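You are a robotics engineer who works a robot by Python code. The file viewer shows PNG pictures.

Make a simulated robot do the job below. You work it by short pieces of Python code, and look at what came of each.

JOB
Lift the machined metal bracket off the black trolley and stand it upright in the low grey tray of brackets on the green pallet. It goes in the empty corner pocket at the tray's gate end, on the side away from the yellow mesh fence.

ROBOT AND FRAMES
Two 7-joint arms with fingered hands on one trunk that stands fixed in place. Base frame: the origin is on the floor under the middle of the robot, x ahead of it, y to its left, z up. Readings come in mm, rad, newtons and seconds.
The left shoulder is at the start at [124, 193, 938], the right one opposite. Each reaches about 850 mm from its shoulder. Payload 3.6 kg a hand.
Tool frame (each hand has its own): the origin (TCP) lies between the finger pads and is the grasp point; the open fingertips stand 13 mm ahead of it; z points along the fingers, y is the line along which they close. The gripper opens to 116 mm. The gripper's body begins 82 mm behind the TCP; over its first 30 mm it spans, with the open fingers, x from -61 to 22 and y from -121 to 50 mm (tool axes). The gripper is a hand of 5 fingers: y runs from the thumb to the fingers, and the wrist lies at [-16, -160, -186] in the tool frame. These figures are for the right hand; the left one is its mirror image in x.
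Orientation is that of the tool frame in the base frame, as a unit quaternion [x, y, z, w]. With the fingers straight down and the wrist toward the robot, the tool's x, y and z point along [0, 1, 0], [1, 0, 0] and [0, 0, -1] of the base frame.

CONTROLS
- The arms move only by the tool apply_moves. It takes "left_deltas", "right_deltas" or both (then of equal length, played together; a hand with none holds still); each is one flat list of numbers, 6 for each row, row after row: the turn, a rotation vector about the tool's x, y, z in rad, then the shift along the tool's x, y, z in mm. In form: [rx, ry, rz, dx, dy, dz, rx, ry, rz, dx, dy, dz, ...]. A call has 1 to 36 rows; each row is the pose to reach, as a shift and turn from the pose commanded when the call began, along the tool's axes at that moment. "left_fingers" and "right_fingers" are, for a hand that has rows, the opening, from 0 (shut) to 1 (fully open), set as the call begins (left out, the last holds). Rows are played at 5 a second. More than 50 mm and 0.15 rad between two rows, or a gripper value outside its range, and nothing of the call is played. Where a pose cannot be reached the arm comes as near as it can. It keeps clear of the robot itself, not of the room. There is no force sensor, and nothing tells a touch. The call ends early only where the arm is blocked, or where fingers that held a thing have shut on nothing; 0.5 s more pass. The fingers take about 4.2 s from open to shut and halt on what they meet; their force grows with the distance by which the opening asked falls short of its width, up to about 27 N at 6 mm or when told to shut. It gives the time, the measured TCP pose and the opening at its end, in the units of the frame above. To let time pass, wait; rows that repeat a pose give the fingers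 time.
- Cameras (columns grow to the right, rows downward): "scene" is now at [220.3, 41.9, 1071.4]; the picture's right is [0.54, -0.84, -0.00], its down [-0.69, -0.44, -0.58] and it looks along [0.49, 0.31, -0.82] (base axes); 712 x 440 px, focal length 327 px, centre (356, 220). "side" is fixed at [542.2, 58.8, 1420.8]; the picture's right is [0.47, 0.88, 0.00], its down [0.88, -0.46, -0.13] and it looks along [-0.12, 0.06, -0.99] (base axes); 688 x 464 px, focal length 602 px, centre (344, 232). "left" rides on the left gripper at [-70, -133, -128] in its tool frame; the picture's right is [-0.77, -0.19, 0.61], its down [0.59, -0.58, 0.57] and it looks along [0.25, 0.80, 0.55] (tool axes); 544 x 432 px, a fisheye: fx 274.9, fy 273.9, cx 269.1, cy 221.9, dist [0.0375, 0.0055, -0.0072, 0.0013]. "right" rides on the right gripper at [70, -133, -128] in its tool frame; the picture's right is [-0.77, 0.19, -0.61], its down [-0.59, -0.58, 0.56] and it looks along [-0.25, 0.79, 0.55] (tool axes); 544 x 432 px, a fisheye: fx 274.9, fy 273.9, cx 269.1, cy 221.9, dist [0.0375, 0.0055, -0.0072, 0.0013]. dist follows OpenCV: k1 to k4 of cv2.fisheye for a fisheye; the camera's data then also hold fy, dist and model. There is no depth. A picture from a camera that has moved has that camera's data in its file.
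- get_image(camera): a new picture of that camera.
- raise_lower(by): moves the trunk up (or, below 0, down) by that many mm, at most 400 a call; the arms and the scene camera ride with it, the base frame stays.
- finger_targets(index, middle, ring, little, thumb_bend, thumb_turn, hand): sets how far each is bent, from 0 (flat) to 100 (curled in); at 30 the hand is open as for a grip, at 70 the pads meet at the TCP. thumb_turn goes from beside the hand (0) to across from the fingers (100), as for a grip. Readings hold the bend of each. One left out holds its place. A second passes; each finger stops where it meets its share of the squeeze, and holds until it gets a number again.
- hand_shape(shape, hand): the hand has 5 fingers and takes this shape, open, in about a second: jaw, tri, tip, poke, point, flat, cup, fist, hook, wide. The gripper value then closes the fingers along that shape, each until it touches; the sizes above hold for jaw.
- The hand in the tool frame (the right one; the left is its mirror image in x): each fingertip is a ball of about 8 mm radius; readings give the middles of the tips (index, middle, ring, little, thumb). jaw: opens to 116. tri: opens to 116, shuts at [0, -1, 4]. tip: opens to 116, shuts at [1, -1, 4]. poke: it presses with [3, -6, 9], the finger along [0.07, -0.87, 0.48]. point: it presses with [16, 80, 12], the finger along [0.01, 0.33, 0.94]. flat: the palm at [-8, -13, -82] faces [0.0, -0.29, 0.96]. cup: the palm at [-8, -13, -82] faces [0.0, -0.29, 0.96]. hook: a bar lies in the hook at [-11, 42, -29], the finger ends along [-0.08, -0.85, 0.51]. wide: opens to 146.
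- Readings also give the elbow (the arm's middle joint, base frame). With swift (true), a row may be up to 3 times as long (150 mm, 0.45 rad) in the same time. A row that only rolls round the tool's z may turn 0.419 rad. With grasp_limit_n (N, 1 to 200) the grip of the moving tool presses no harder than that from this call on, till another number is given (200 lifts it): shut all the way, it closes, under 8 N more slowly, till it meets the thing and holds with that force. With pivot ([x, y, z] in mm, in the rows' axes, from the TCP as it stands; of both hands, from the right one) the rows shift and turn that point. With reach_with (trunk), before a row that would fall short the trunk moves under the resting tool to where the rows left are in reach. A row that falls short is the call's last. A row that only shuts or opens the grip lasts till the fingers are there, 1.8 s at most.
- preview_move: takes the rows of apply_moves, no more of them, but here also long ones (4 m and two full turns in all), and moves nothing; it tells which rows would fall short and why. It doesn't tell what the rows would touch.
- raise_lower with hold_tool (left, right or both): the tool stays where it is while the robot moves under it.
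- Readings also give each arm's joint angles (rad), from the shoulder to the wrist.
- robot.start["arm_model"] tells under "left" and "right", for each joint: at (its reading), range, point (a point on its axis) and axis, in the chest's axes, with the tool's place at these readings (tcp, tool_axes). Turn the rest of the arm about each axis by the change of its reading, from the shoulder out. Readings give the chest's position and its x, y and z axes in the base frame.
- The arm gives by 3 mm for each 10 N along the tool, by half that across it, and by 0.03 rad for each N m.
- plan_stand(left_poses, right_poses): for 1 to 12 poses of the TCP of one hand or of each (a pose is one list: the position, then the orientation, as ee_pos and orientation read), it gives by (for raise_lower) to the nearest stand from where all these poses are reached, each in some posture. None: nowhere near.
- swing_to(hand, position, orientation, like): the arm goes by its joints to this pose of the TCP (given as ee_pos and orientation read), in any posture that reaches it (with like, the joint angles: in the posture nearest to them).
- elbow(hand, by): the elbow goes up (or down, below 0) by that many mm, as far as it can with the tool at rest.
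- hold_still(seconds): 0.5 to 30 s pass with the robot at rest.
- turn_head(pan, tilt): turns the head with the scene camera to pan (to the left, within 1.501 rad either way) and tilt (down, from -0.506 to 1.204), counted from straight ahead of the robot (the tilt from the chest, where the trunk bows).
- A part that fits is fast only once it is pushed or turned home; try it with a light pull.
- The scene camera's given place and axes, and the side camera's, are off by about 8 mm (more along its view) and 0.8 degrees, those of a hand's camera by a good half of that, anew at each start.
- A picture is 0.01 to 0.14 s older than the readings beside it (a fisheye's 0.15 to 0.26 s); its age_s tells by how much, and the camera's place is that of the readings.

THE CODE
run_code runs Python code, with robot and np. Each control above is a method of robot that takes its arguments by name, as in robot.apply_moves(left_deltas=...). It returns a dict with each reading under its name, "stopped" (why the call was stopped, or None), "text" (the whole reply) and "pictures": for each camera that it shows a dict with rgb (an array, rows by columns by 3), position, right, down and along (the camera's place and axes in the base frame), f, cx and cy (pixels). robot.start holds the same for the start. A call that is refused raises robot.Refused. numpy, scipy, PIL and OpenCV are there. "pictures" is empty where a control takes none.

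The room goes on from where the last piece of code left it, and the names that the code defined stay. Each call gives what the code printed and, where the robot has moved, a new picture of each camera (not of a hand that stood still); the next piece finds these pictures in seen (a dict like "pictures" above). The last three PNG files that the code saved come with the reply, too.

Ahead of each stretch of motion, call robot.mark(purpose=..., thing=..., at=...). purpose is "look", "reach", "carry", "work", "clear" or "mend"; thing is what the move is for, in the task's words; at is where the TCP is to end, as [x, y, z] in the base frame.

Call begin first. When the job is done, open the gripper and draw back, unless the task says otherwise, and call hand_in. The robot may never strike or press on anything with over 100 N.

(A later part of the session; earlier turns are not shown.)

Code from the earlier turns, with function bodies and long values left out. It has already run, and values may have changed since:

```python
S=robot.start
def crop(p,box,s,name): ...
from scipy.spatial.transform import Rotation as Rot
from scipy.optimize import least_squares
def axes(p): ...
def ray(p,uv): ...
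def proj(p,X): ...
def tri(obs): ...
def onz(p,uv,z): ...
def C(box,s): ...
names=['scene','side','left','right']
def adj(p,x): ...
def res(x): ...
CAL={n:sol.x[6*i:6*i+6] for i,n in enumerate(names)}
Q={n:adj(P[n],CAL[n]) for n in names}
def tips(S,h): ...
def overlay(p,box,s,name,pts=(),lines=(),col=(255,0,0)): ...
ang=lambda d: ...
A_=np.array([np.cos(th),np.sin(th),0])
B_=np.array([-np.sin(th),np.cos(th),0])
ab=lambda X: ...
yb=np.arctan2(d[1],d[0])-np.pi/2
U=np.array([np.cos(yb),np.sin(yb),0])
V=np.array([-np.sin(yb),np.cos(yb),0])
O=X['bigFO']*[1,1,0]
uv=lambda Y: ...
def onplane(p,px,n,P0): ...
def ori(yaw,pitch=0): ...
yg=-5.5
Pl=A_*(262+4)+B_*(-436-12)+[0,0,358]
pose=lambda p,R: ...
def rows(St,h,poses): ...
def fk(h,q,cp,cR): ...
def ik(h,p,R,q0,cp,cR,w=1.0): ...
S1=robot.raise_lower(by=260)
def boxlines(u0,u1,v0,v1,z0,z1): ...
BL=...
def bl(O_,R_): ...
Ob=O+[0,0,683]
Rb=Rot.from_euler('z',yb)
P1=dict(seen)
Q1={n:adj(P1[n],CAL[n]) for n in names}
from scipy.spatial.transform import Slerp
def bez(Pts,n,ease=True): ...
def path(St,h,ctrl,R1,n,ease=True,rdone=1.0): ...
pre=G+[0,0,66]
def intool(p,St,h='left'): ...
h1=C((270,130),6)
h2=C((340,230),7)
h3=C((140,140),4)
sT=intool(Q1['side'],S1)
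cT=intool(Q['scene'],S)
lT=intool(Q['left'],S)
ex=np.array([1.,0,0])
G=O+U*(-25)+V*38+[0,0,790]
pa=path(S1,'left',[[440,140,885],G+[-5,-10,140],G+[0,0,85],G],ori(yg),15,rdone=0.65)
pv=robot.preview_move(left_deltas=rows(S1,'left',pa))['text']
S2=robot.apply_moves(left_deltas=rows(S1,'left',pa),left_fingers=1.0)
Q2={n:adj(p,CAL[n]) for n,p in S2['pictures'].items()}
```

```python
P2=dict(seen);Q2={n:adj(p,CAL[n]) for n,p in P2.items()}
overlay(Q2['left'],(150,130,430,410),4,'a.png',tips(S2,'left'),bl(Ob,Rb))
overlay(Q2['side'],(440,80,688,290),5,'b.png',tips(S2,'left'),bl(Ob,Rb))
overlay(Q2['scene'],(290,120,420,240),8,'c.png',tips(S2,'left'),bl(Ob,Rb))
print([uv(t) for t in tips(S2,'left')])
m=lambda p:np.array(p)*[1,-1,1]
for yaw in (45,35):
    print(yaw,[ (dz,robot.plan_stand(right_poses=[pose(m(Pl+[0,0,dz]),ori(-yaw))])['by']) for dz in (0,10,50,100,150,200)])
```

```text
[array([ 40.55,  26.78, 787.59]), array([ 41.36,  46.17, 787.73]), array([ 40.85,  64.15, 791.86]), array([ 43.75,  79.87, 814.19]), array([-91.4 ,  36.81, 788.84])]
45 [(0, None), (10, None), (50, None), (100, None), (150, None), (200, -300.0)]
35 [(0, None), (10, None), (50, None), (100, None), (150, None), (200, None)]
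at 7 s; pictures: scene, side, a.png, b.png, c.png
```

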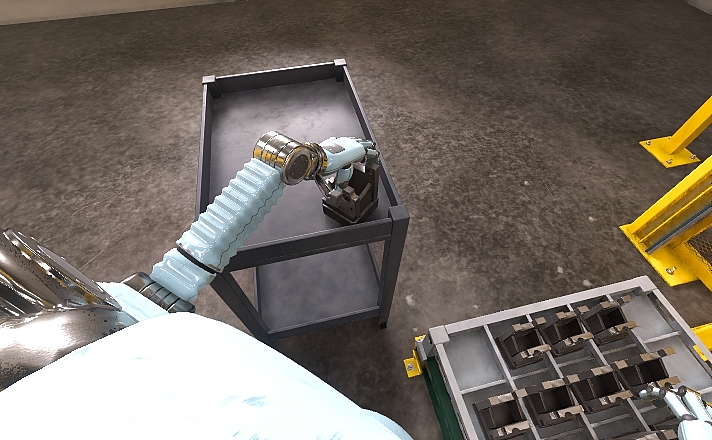

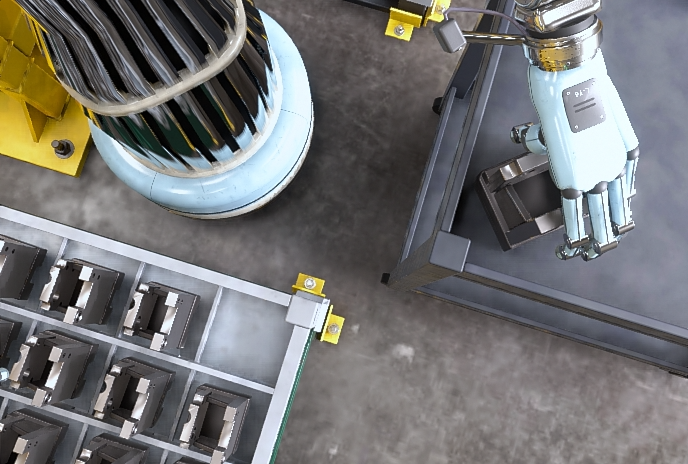

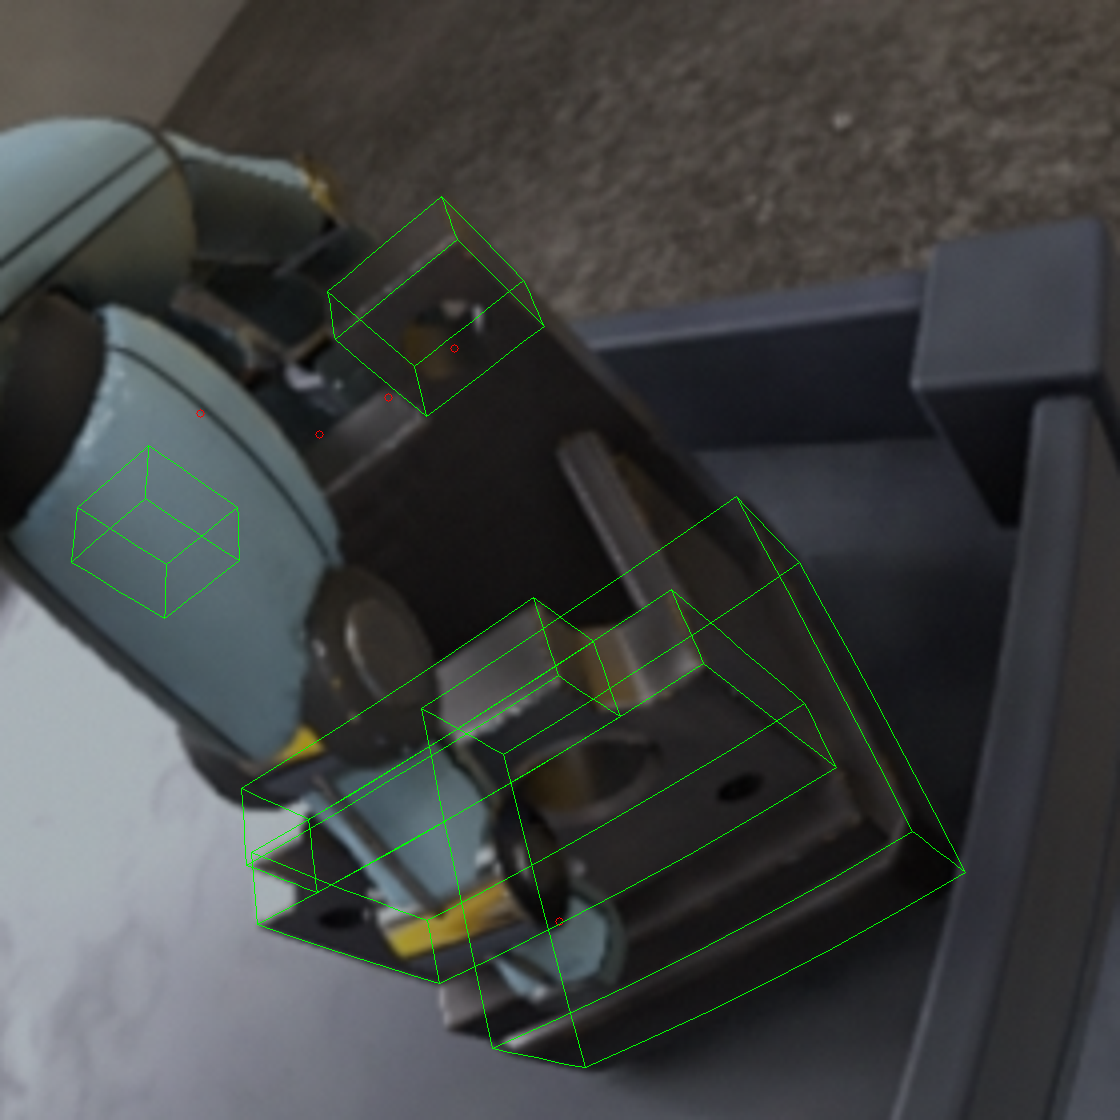

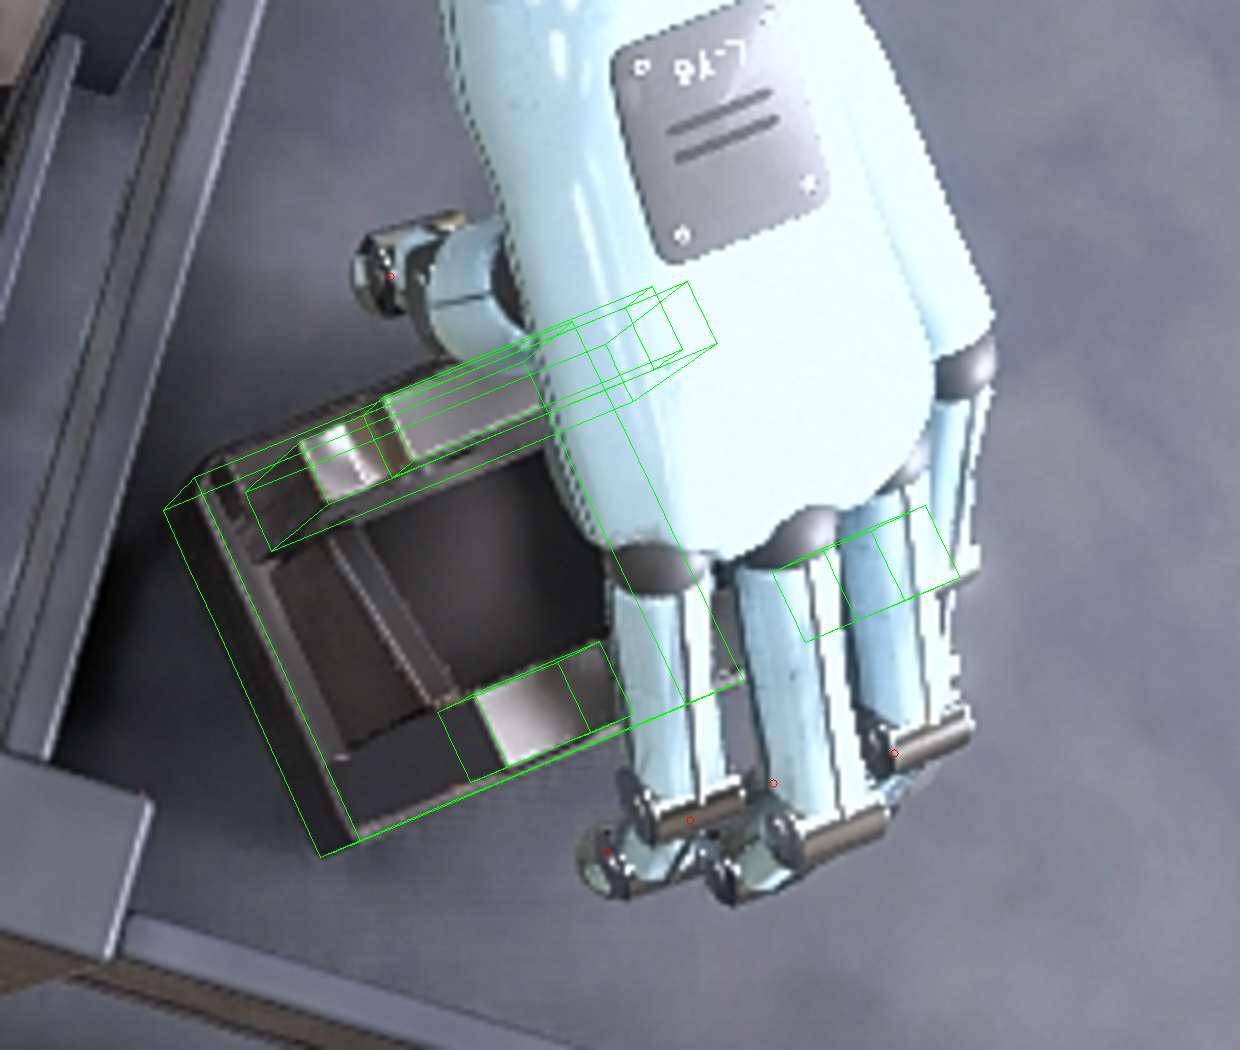

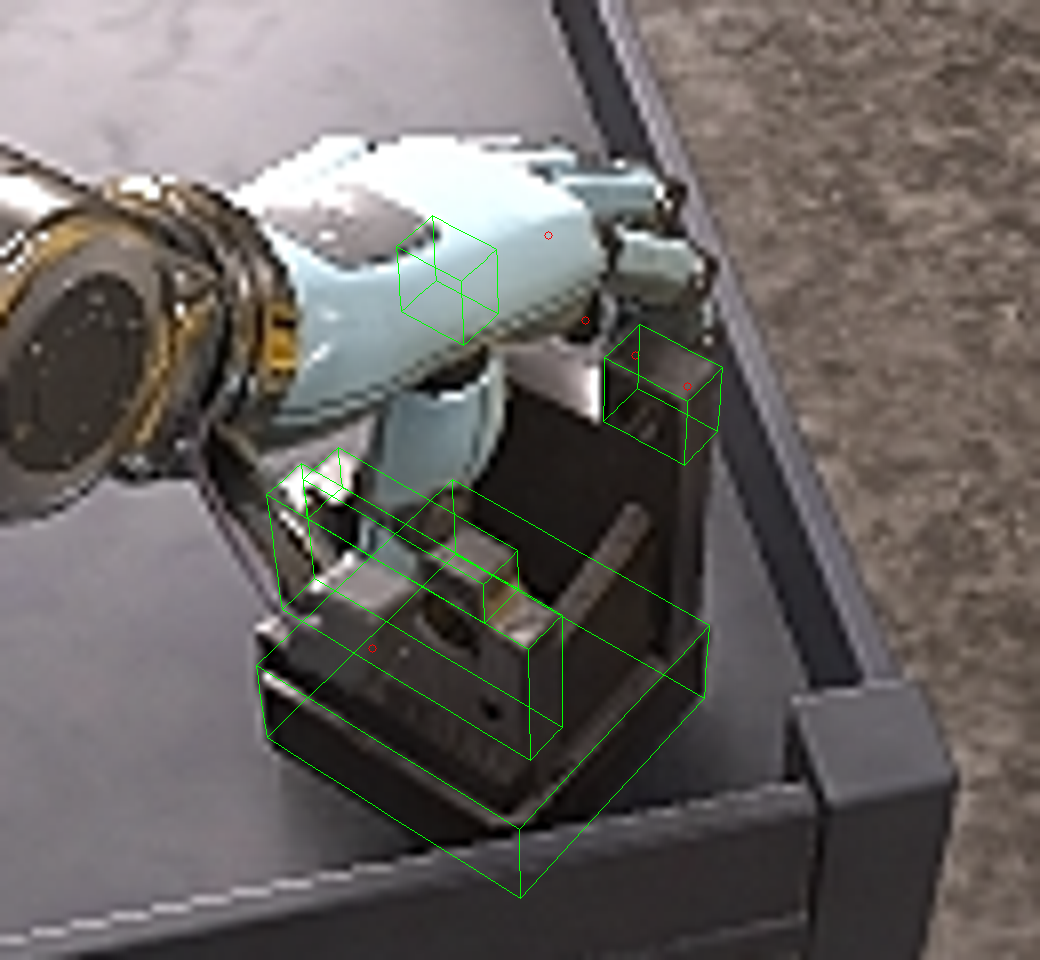

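```python
k1=C((440,80),5);k2=C((150,130),4)
sT2=intool(Q2['side'],S2);lT2=intool(Q2['left'],S2)
print('MCP cap',*tri([(sT2,k1(418,297)),(lT2,k2(378,652))]))
print('IP cap',*tri([(sT2,k1(375,272)),(lT2,k2(532,860))]))
crop(P2['side'],(500,105,570,175),14,'a.png')
im=P1['left']['rgb'].astype(float); im=(255*(im/255)**0.6).astype(np.uint8)
crop({'rgb':im},(120,170,330,400),5,'b.png')
crop(P1['right'],(215,170,425,400),5,'c.png')
```

```text
MCP cap [-14.96 -51.9  -46.89] [0.82 0.82]
IP cap [ -8.81 -65.47 -14.43] [0.52 0.52]
at 7 s; pictures: a.png, b.png, c.png
```

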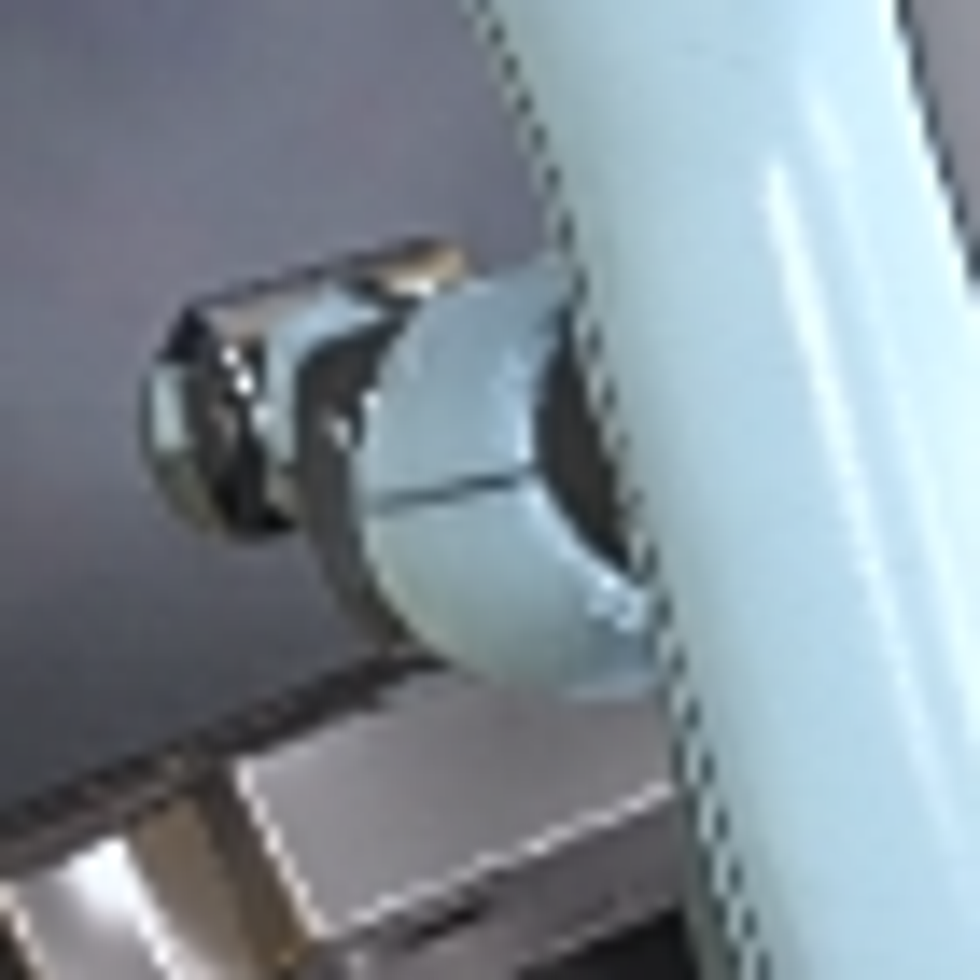

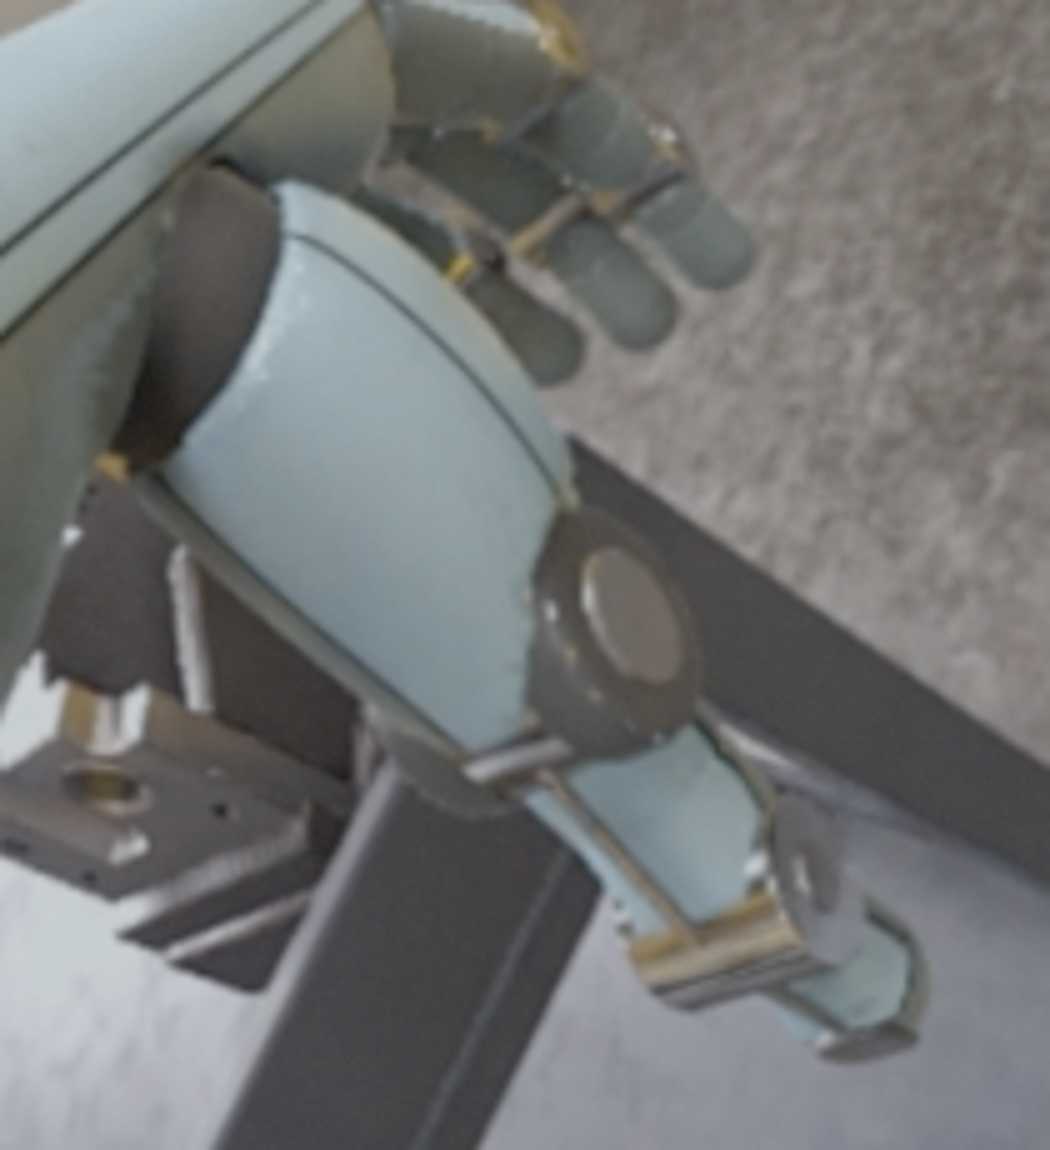

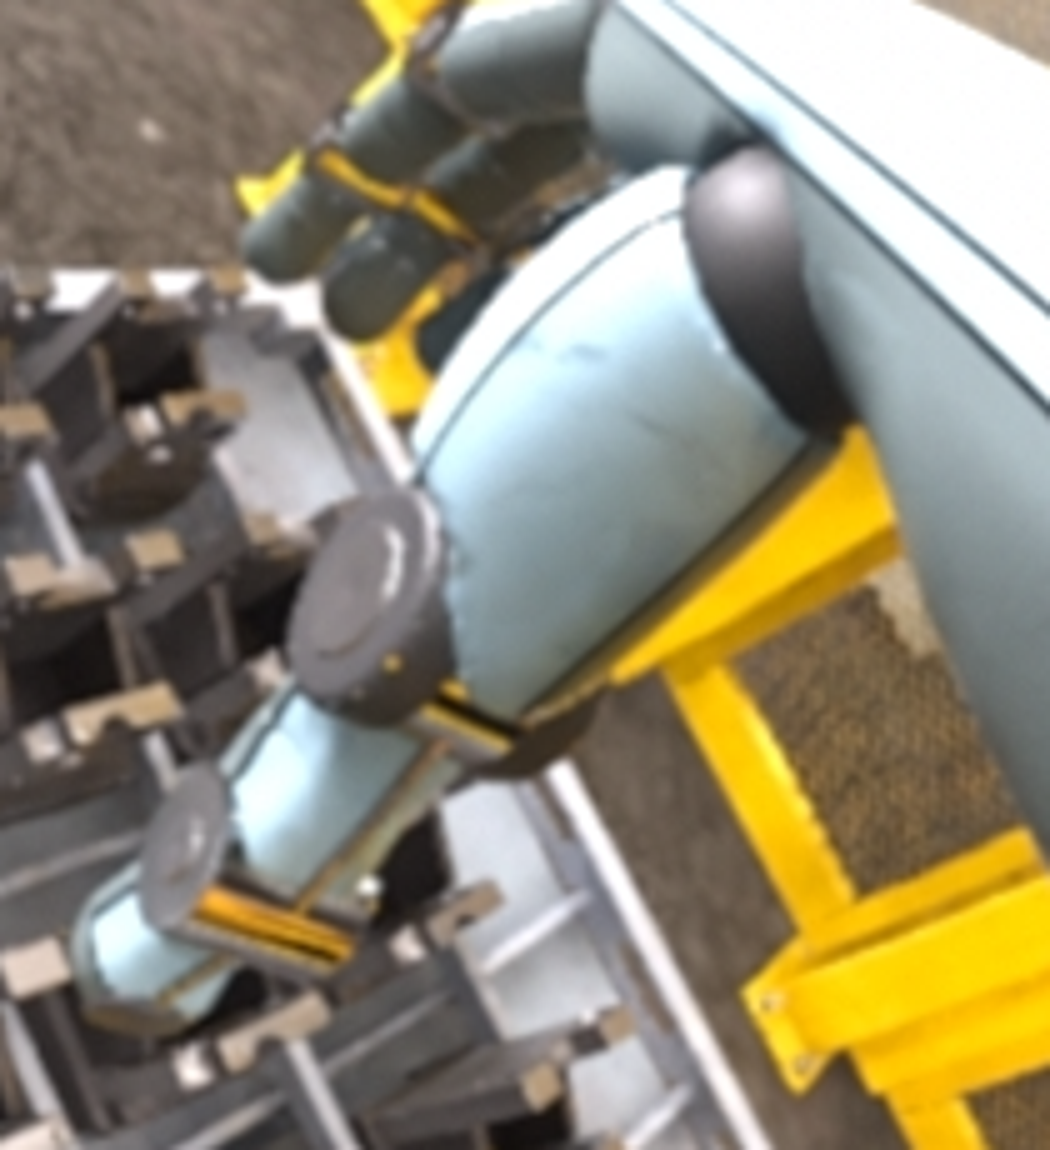

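```python
robot.mark(purpose='reach',thing='machined metal bracket',at=[float(v) for v in G])
S3=robot.finger_targets(index=70,middle=70,ring=70,little=15,thumb_bend=70,hand='left')
print(S3['text'])
print([uv(t) for t in tips(S3,'left')])
```

```text
time: 8.5
left_ee_pos: [525.1, 313.8, 789.0]
left_orientation: [0.739, 0.674, 0.003, 0.004]
left_gripper_width: 85.3
left_shape: fingers
left_bend: [42.0, 43.0, 44.0, 18.0, 37.0, 97.0]
left_fingertips: [[-17.0, 46.7, 9.4], [7.2, 47.3, 7.2], [27.1, 46.1, 3.4], [49.7, 74.5, -28.7], [-3.4, -53.2, 7.0]]
left_joint angles: [0.087, 0.51, 0.089, 1.787, 0.56, -0.958, -0.045]
left_elbow: [78.6, 347.4, 931.5]
right_ee_pos: [355.2, -317.0, 740.2]
right_orientation: [0.707, 0.707, 0.001, 0.002]
right_gripper_width: 115.9
right_shape: jaw
right_bend: [30.0, 30.0, 30.0, 30.0, 30.0, 98.0]
right_fingertips: [[8.5, 65.9, 5.0], [-9.9, 66.3, 5.3], [-27.6, 65.6, -0.6], [-43.5, 66.2, -20.1], [0.1, -66.6, 4.8]]
right_joint angles: [-0.459, 0.59, 0.003, 2.089, 0.37, -0.663, 0.237]
right_elbow: [-86.5, -361.3, 976.4]
trunk travel left (down, up): [-397.0, 365.0]
chest position: [23.1, 1.2, 1204.7]
chest axes: [[0.9967, 0.0003, -0.0809], [-0.0003, 1.0, -0.0003], [0.0809, 0.0003, 0.9967]]
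head pan, tilt: [0.567, 0.956]
[array([ 20.31,  20.82, 780.08]), array([ 20.82,  45.02, 782.26]), array([ 19.52,  64.92, 786.03]), array([ 47.54,  87.63, 818.39]), array([-79.65,  34.14, 781.47])]
at 8 s; pictures: scene, left, side
```

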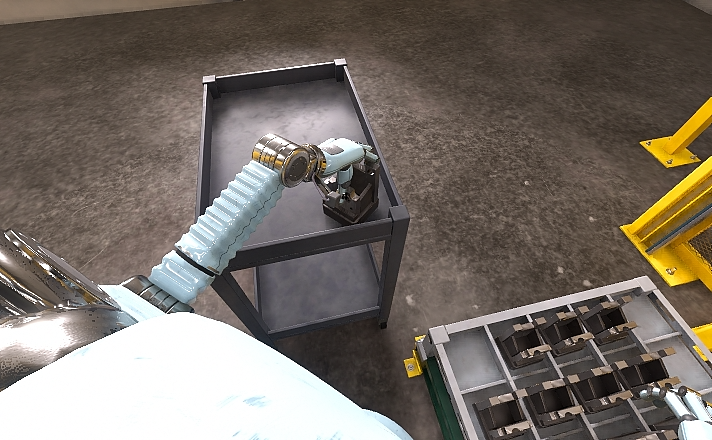

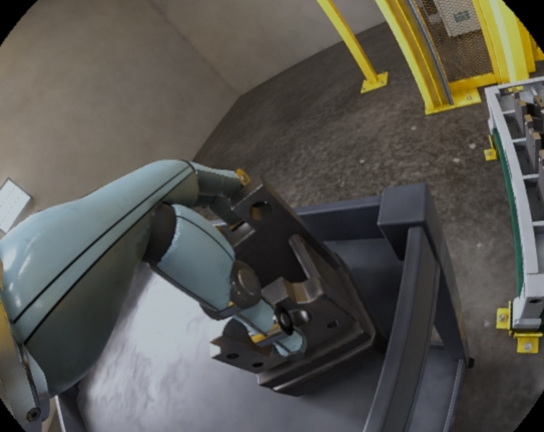

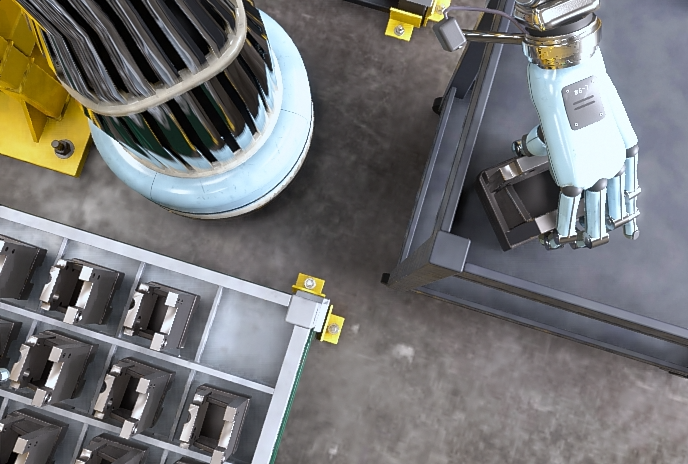

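```python
P3=dict(seen);Q3={n:adj(p,CAL[n]) for n,p in P3.items()}
def bright(p,g=0.6):
    q=dict(p);q['rgb']=(255*(p['rgb']/255.)**g).astype(np.uint8);return q
overlay(bright(Q3['left']),(150,130,430,410),4,'a.png',tips(S3,'left'),bl(Ob,Rb))
overlay(Q3['side'],(440,80,688,290),5,'b.png',tips(S3,'left'),bl(Ob,Rb))
g=robot.get_image(camera='left');print(g['text'])
crop(bright(g['pictures']['left']),(150,130,430,410),4,'c.png')
```

```text
taken
at 8 s; pictures: a.png, b.png, c.png
```

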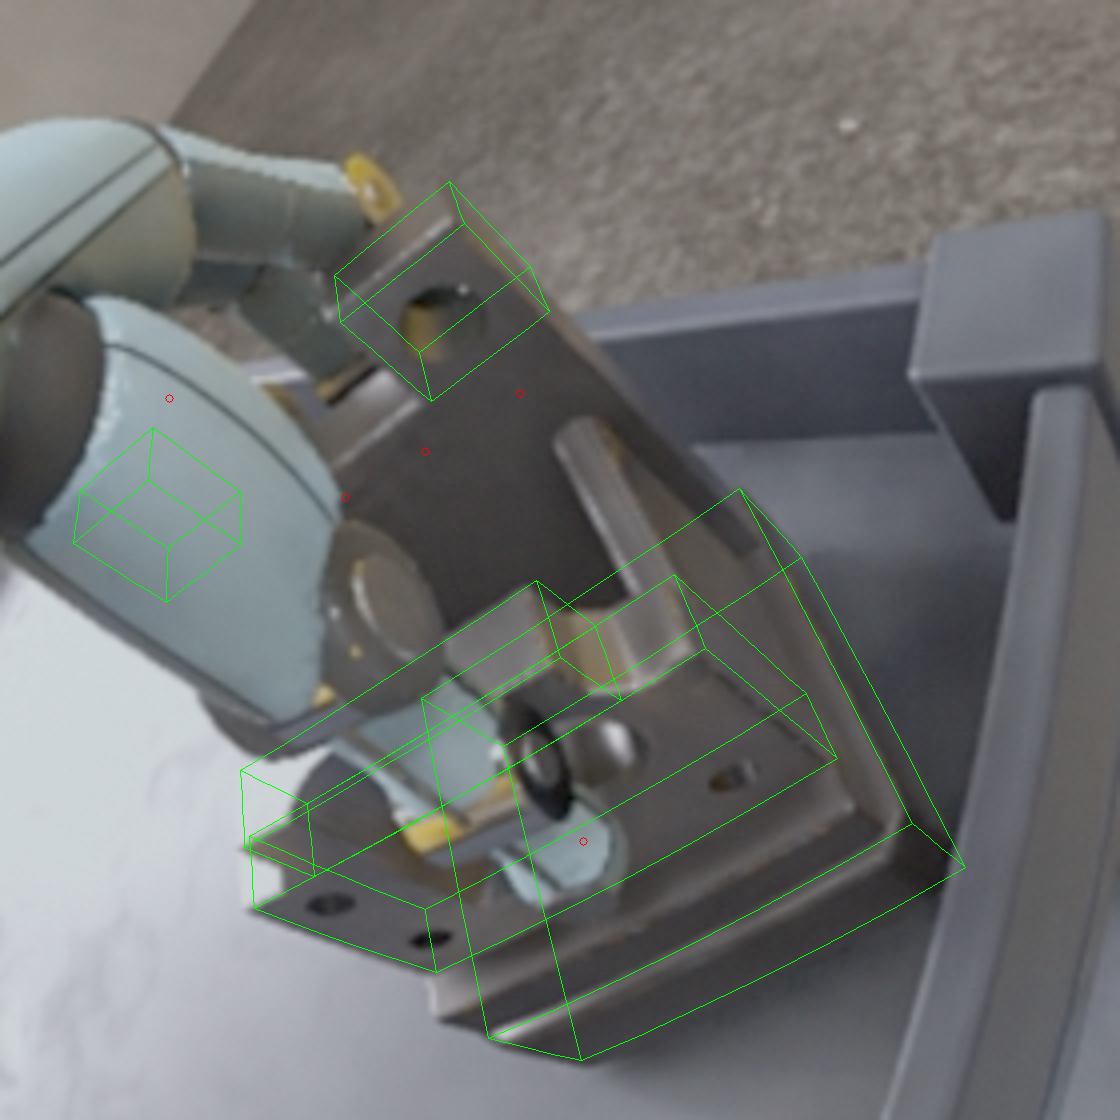

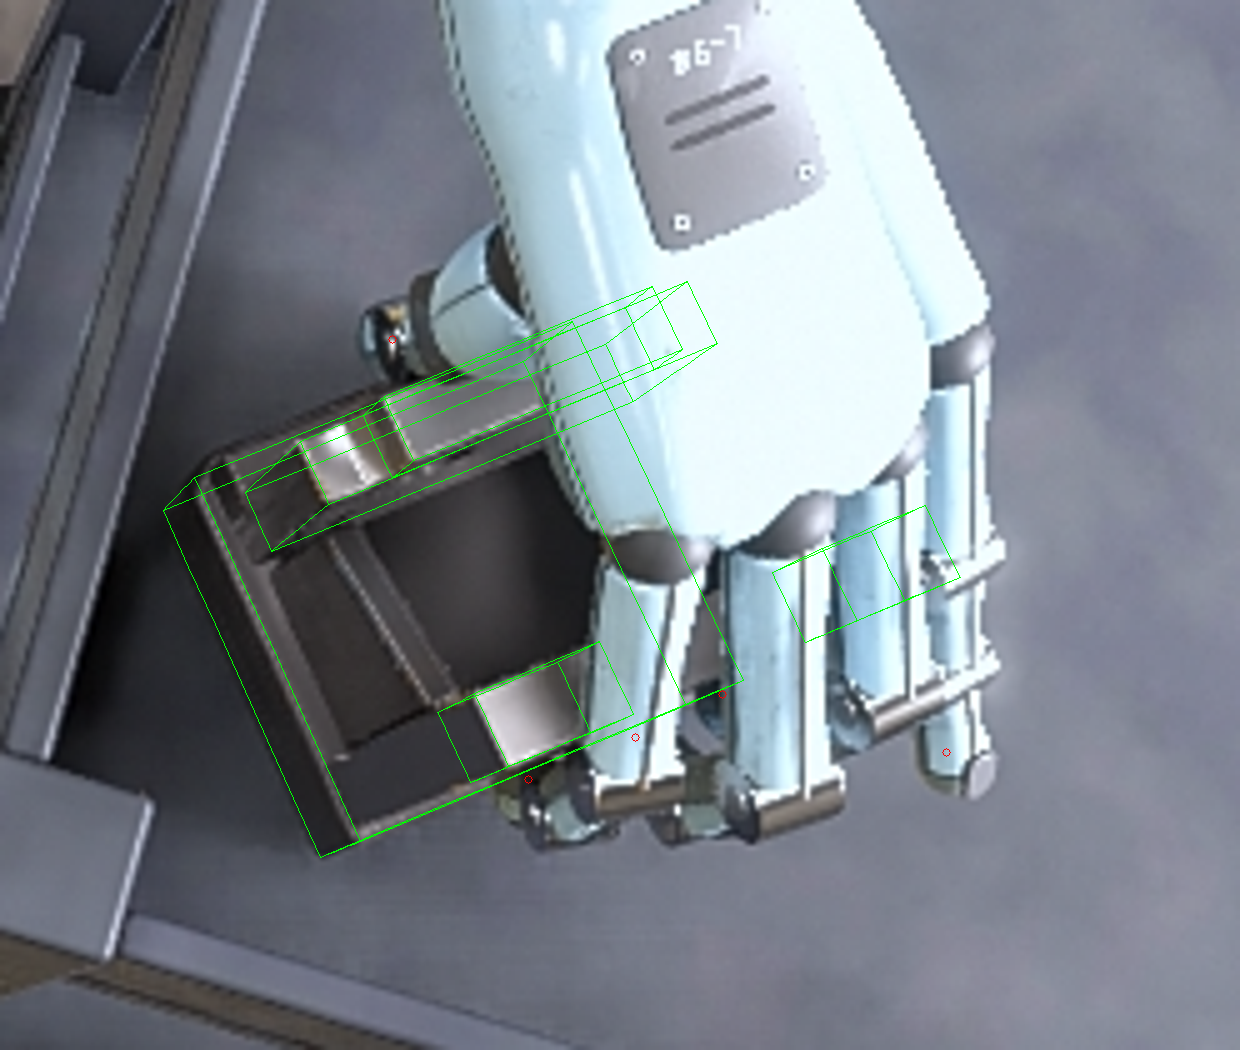

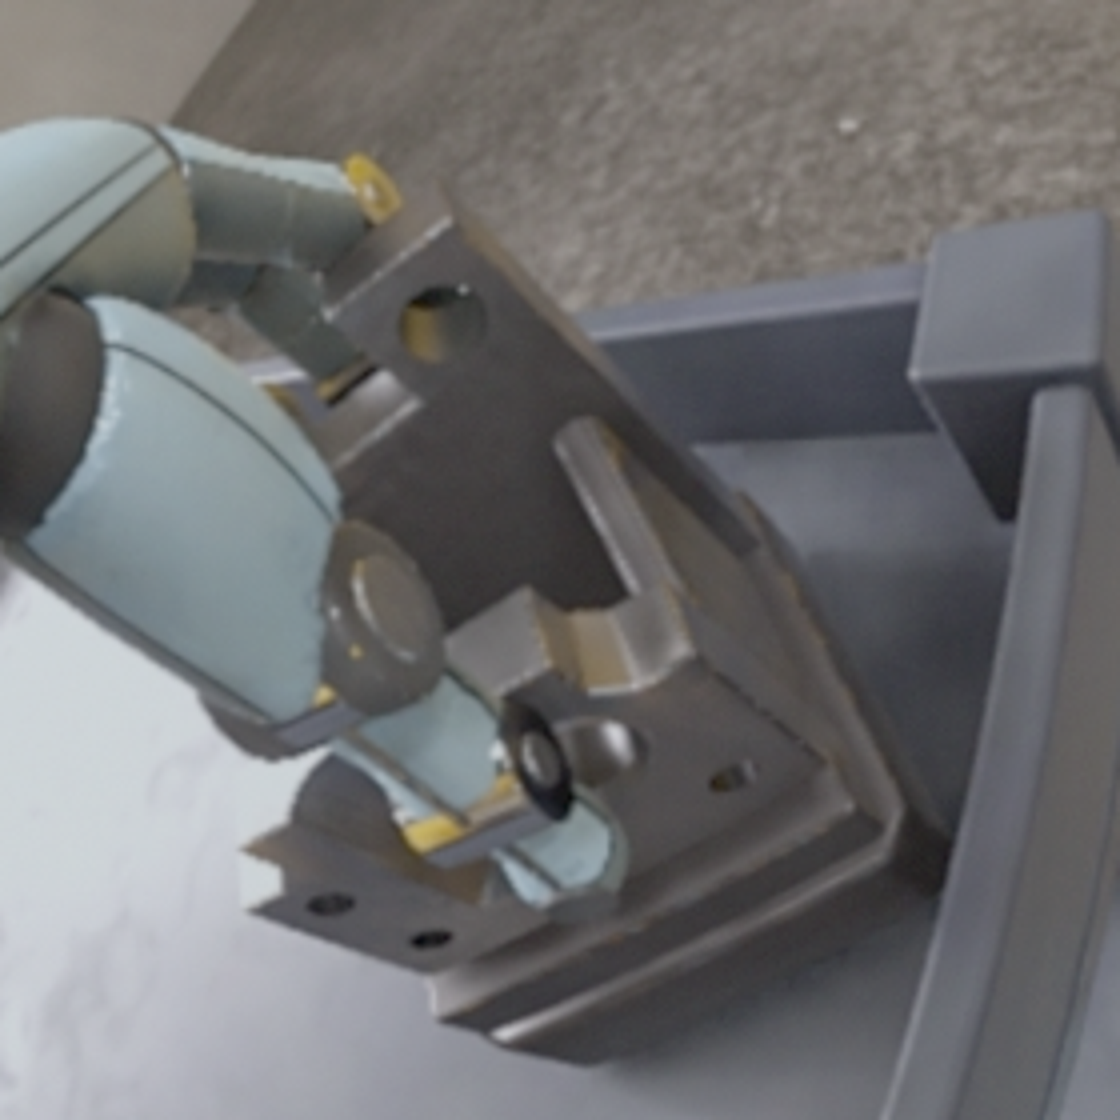

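```python
Pl=A_*(262+4)+B_*(-436-12)+[0,0,364]
robot.mark(purpose='carry',thing='machined metal bracket',at=[float(v) for v in Pl])
cmd={'left_ee_pos':G.copy(),'left_orientation':ori(yg).as_quat()}
S4=robot.apply_moves(left_deltas=rows(cmd,'left',[(G+[0,0,z],ori(yg)) for z in (3,8,15,24)]))
print(S4['text'])
def pics(ns=('left','side','scene')):
    return {n:adj(robot.get_image(camera=n)['pictures'][n],CAL[n]) for n in ns}
Q4=pics()
def Tof(St): return np.array(St['left_ee_pos']),Rot.from_quat(St['left_orientation'])
p3,R3=Tof(S3); Ot=R3.inv().apply(Ob-p3); Rt=R3.inv()*Rb
def held(St):
    p,R=Tof(St); return p+R.apply(Ot),R*Rt
overlay(bright(Q4['left']),(150,130,430,410),4,'a.png',tips(S4,'left'),bl(*held(S4)))
overlay(Q4['side'],(440,80,688,290),5,'b.png',tips(S4,'left'),bl(*held(S4)))
overlay(Q4['scene'],(290,110,420,240),8,'c.png',[],bl(*held(S4)))
```

```text
time: 9.8
left_ee_pos: [525.6, 312.3, 805.6]
left_orientation: [0.74, 0.673, -0.002, -0.002]
left_gripper_width: 82.0
left_shape: fingers
left_bend: [42.0, 44.0, 45.0, 17.0, 37.0, 97.0]
left_fingertips: [[-20.0, 45.8, 9.2], [6.0, 44.8, 8.7], [28.4, 45.3, 5.0], [50.4, 76.1, -29.1], [-3.7, -50.7, 8.4]]
left_joint angles: [0.099, 0.527, 0.099, 1.831, 0.56, -1.025, -0.016]
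left_elbow: [83.4, 349.4, 935.8]
right_ee_pos: [357.8, -318.5, 738.2]
right_orientation: [0.707, 0.707, 0.0, 0.001]
right_gripper_width: 115.9
right_shape: jaw
right_bend: [30.0, 30.0, 30.0, 30.0, 30.0, 98.0]
right_fingertips: [[8.5, 65.9, 5.0], [-9.9, 66.3, 5.3], [-27.6, 65.6, -0.6], [-43.5, 66.2, -20.1], [0.1, -66.6, 4.8]]
right_joint angles: [-0.456, 0.593, 0.003, 2.086, 0.372, -0.661, 0.237]
right_elbow: [-90.5, -361.2, 971.8]
left joints allow a turn about the tool's z of: [1.396, -2.269]
trunk travel left (down, up): [-397.0, 365.0]
chest position: [25.8, 0.6, 1204.8]
chest axes: [[0.9966, -0.0016, -0.0826], [0.0015, 1.0, -0.0005], [0.0826, 0.0004, 0.9966]]
head pan, tilt: [0.567, 0.956]
at 10 s; pictures: scene, left, side, a.png, b.png, c.png
```

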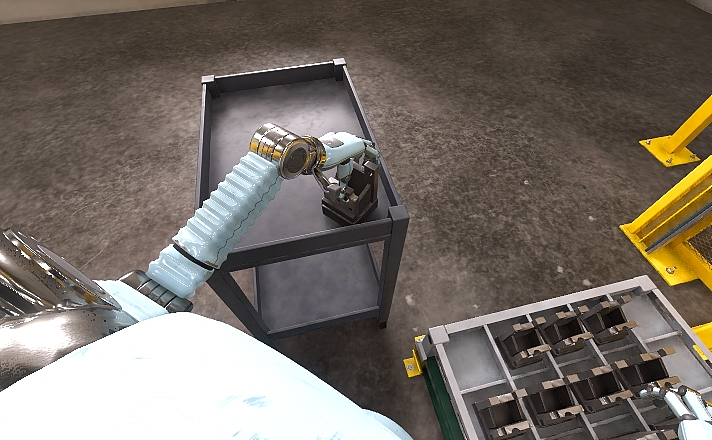

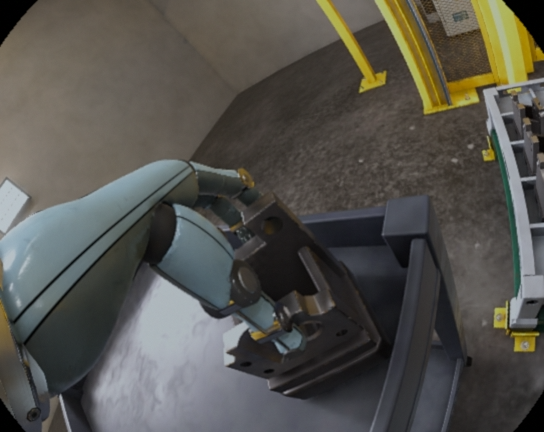

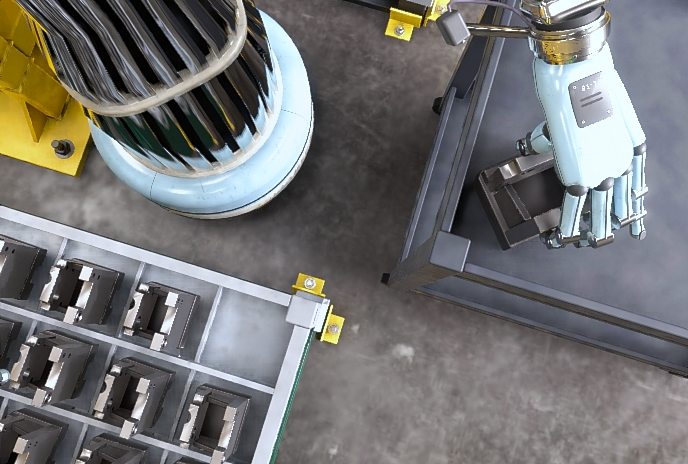

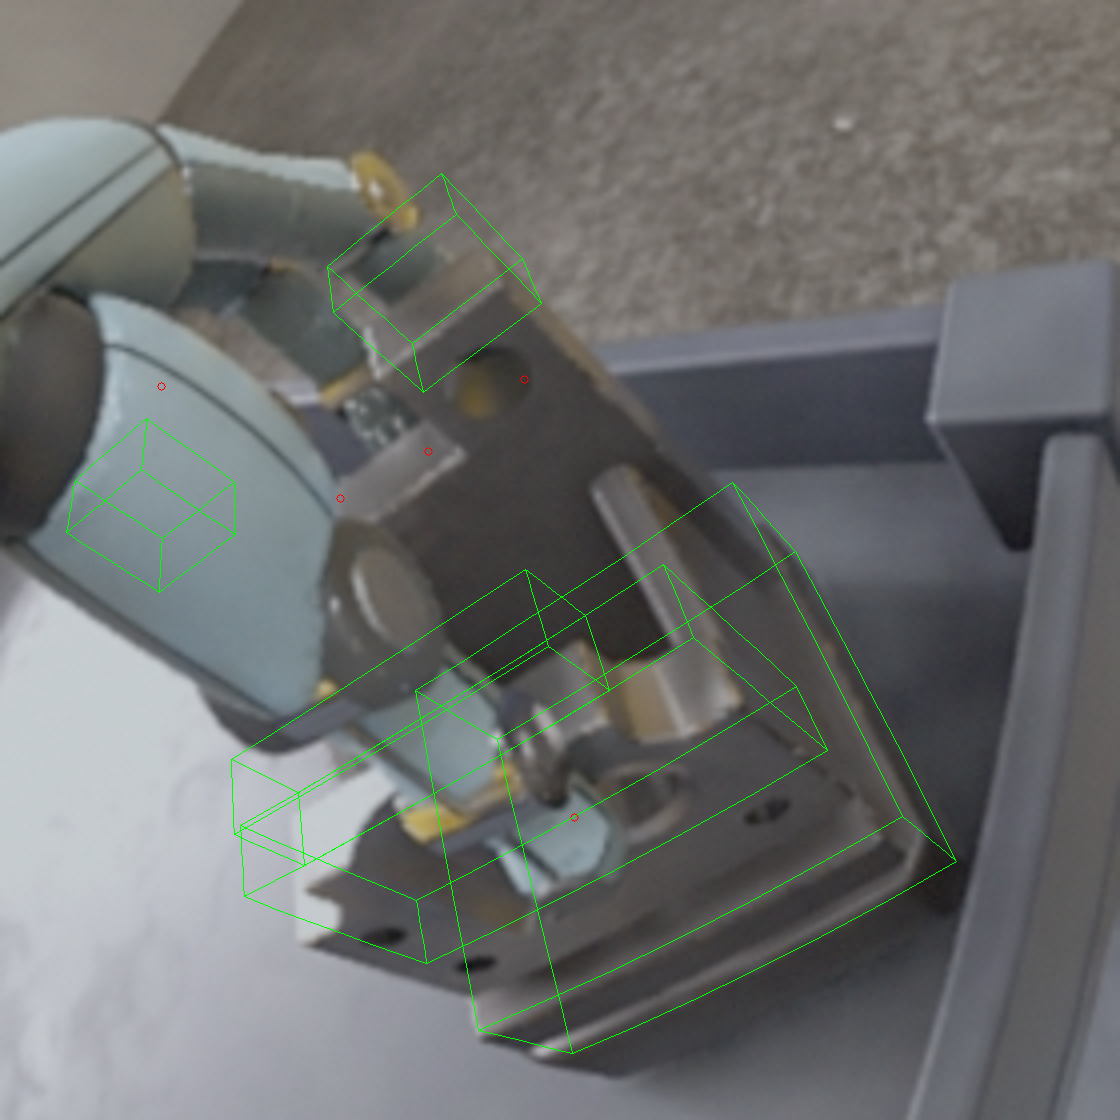

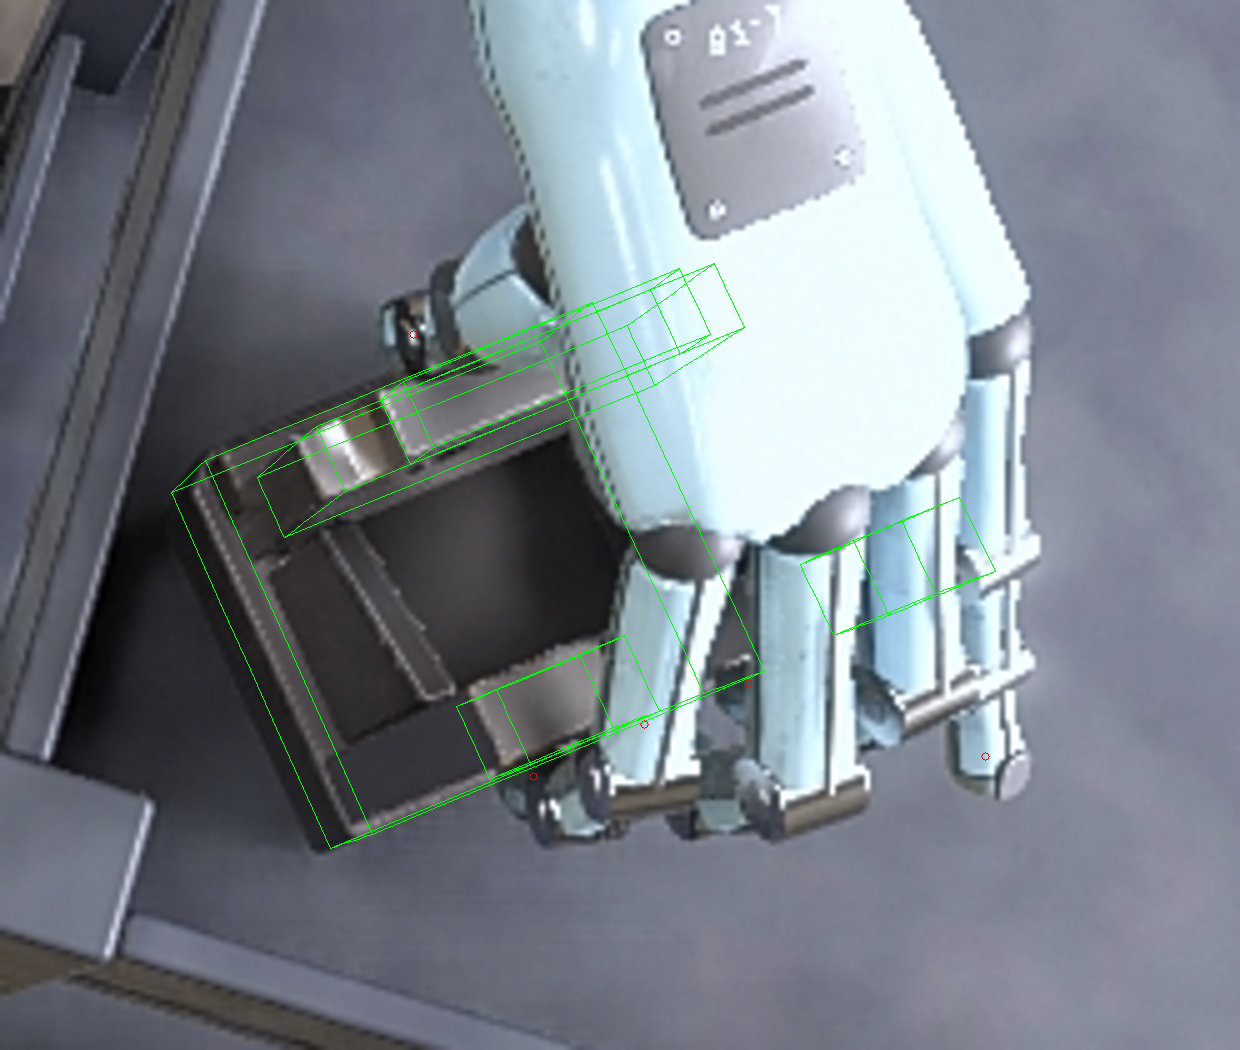

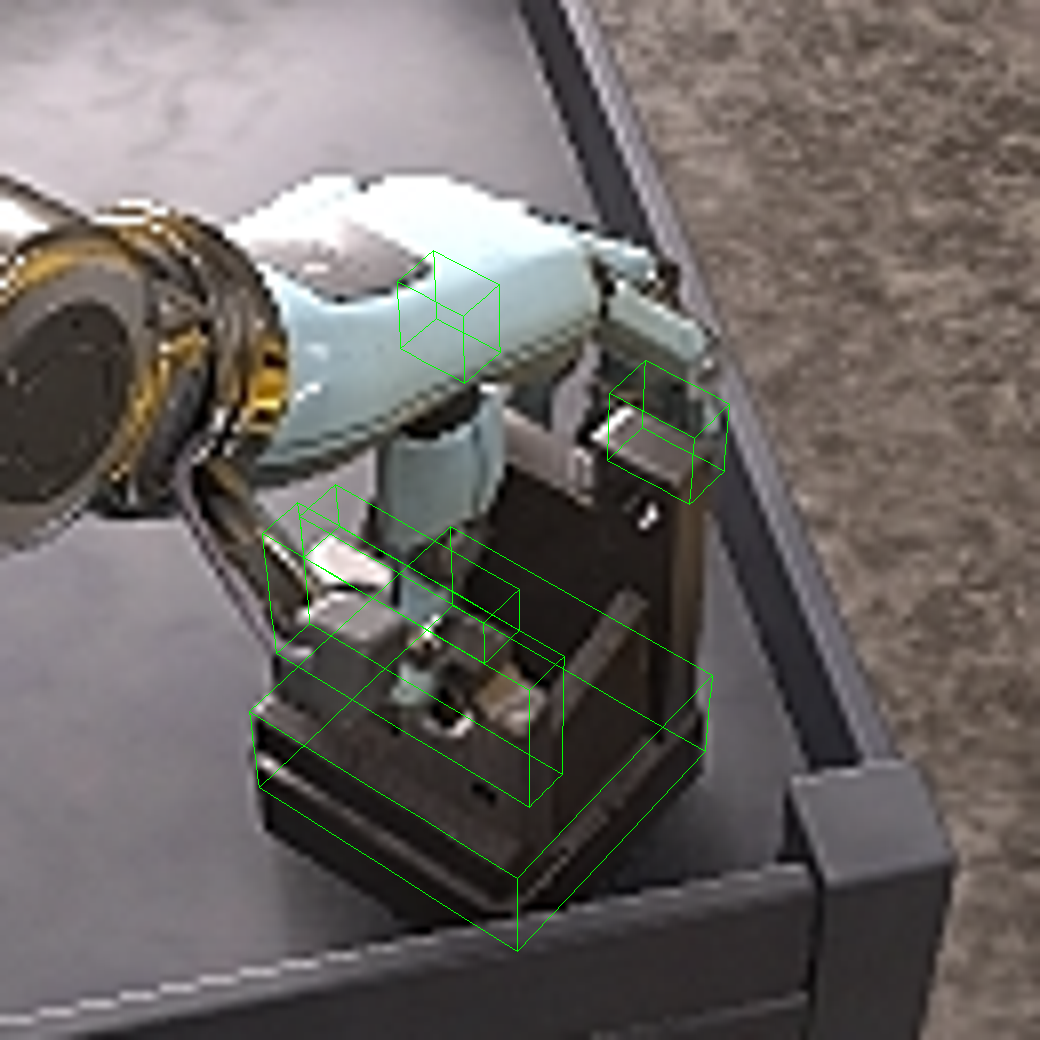

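```python
MP=dict(bigFO=(0,0,147.5),bigBO=(16,0,147.5),bigFI=(0,27.5,147.5),bigBI=(16,27.5,147.5),notch=(0,27.5,123),shB=(-50.7,18.6,121),shF=(-65.7,18.6,121),stepF=(-65.7,3.6,105),stepB=(-50.7,3.6,105),step2F=(-65.7,96.4,105),sh2F=(-65.7,81.4,121),baseL=(-76,100,36),baseLlow=(-76,100,0),baseB=(19,0,36),baseBlow=(19,0,0),smFO=(0,100,147.5),smFI=(0,77,147.5),smBI=(16,77,147.5),smBO=(16,100,147.5))
def fitb(obs,O0,R0_):
    def f(x):
        R=Rot.from_rotvec(x[3:])*R0_; return np.concatenate([proj(p,O0+x[:3]+R.apply(MP[k]))-px for p,k,px in obs])
    s=least_squares(f,np.zeros(6),x_scale=[1,1,1,.01,.01,.01]); 
    return O0+s.x[:3],Rot.from_rotvec(s.x[3:])*R0_,np.sqrt(np.mean(s.fun**2))
feet=np.array([(19,0,0),(19,100,0),(-76,100,0),(-76,0,0)],float)
def rep(o):
    print('O',o[0],'ypr',o[1].as_euler('ZYX',degrees=True),'rms',round(o[2],2),'feet z',(o[0]+o[1].apply(feet))[:,2])
L4=dict(bigFO=(507,277),bigBO=(492,240),bigFI=(383,372),notch=(463,452),shB=(583,640),shF=(607,712),stepF=(742,697),step2F=(298,942),sh2F=(302,885),baseL=(530,1055),baseLlow=(620,1078))
D4=dict(bigFO=(470,685),bigBO=(505,765),shF=(380,390),shB=(410,456),stepF=(300,437),baseB=(350,838),baseBlow=(318,855))
L3=dict(bigFO=(453,217),bigBO=(442,178),bigFI=(328,318),notch=(421,402),shB=(530,587),shF=(556,666),stepF=(696,653),step2F=(247,911),sh2F=(243,848),baseL=(495,1040),baseLlow=(595,1066))
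D3=dict(bigFO=(475,692),bigBO=(507,768),shF=(383,396),shB=(412,460),stepF=(300,440),baseB=(357,840),baseBlow=(321,858))
for Qn,Ln,Dn in ((Q3,L3,D3),(Q4,L4,D4)):
    rep(fitb([(Qn['left'],k,k2(*v)) for k,v in Ln.items()],Ob,Rb))
    rep(fitb([(Qn['left'],k,k2(*v)) for k,v in Ln.items()]+[(Qn['side'],k,k1(*v)) for k,v in Dn.items()],Ob,Rb))
print([uv(t) for t in tips(S4,'left')])
im=np.hstack([bright(p)['rgb'][150:235,310:390] for p in (P3['scene'],Q4['scene'],seen['scene'])])
crop({'rgb':im},(0,0,240,85),6,'a.png')
crop(bright(seen['left']),(150,130,430,410),4,'b.png')
```

```text
O [544.61 270.23 686.09] ypr [-6.2   0.18 -1.59] rms 0.87 feet z [686.03 683.25 683.55 686.33]
O [547.2  272.39 684.57] ypr [-5.42 -0.04 -0.86] rms 1.0 feet z [684.58 683.07 683.01 684.51]
O [541.03 270.89 686.15] ypr [-5.87  0.96 -1.08] rms 0.96 feet z [685.83 683.94 685.54 687.42]
O [544.83 273.32 683.87] ypr [-5.05  0.53 -0.39] rms 1.19 feet z [683.69 683.   683.88 684.57]
[array([ 19.86,  16.25, 796.15]), array([ 18.86,  42.25, 796.65]), array([ 19.38,  64.65, 800.34]), array([ 50.37,  86.66, 834.26]), array([-76.64,  32.55, 797.49])]
at 10 s; pictures: a.png, b.png
```

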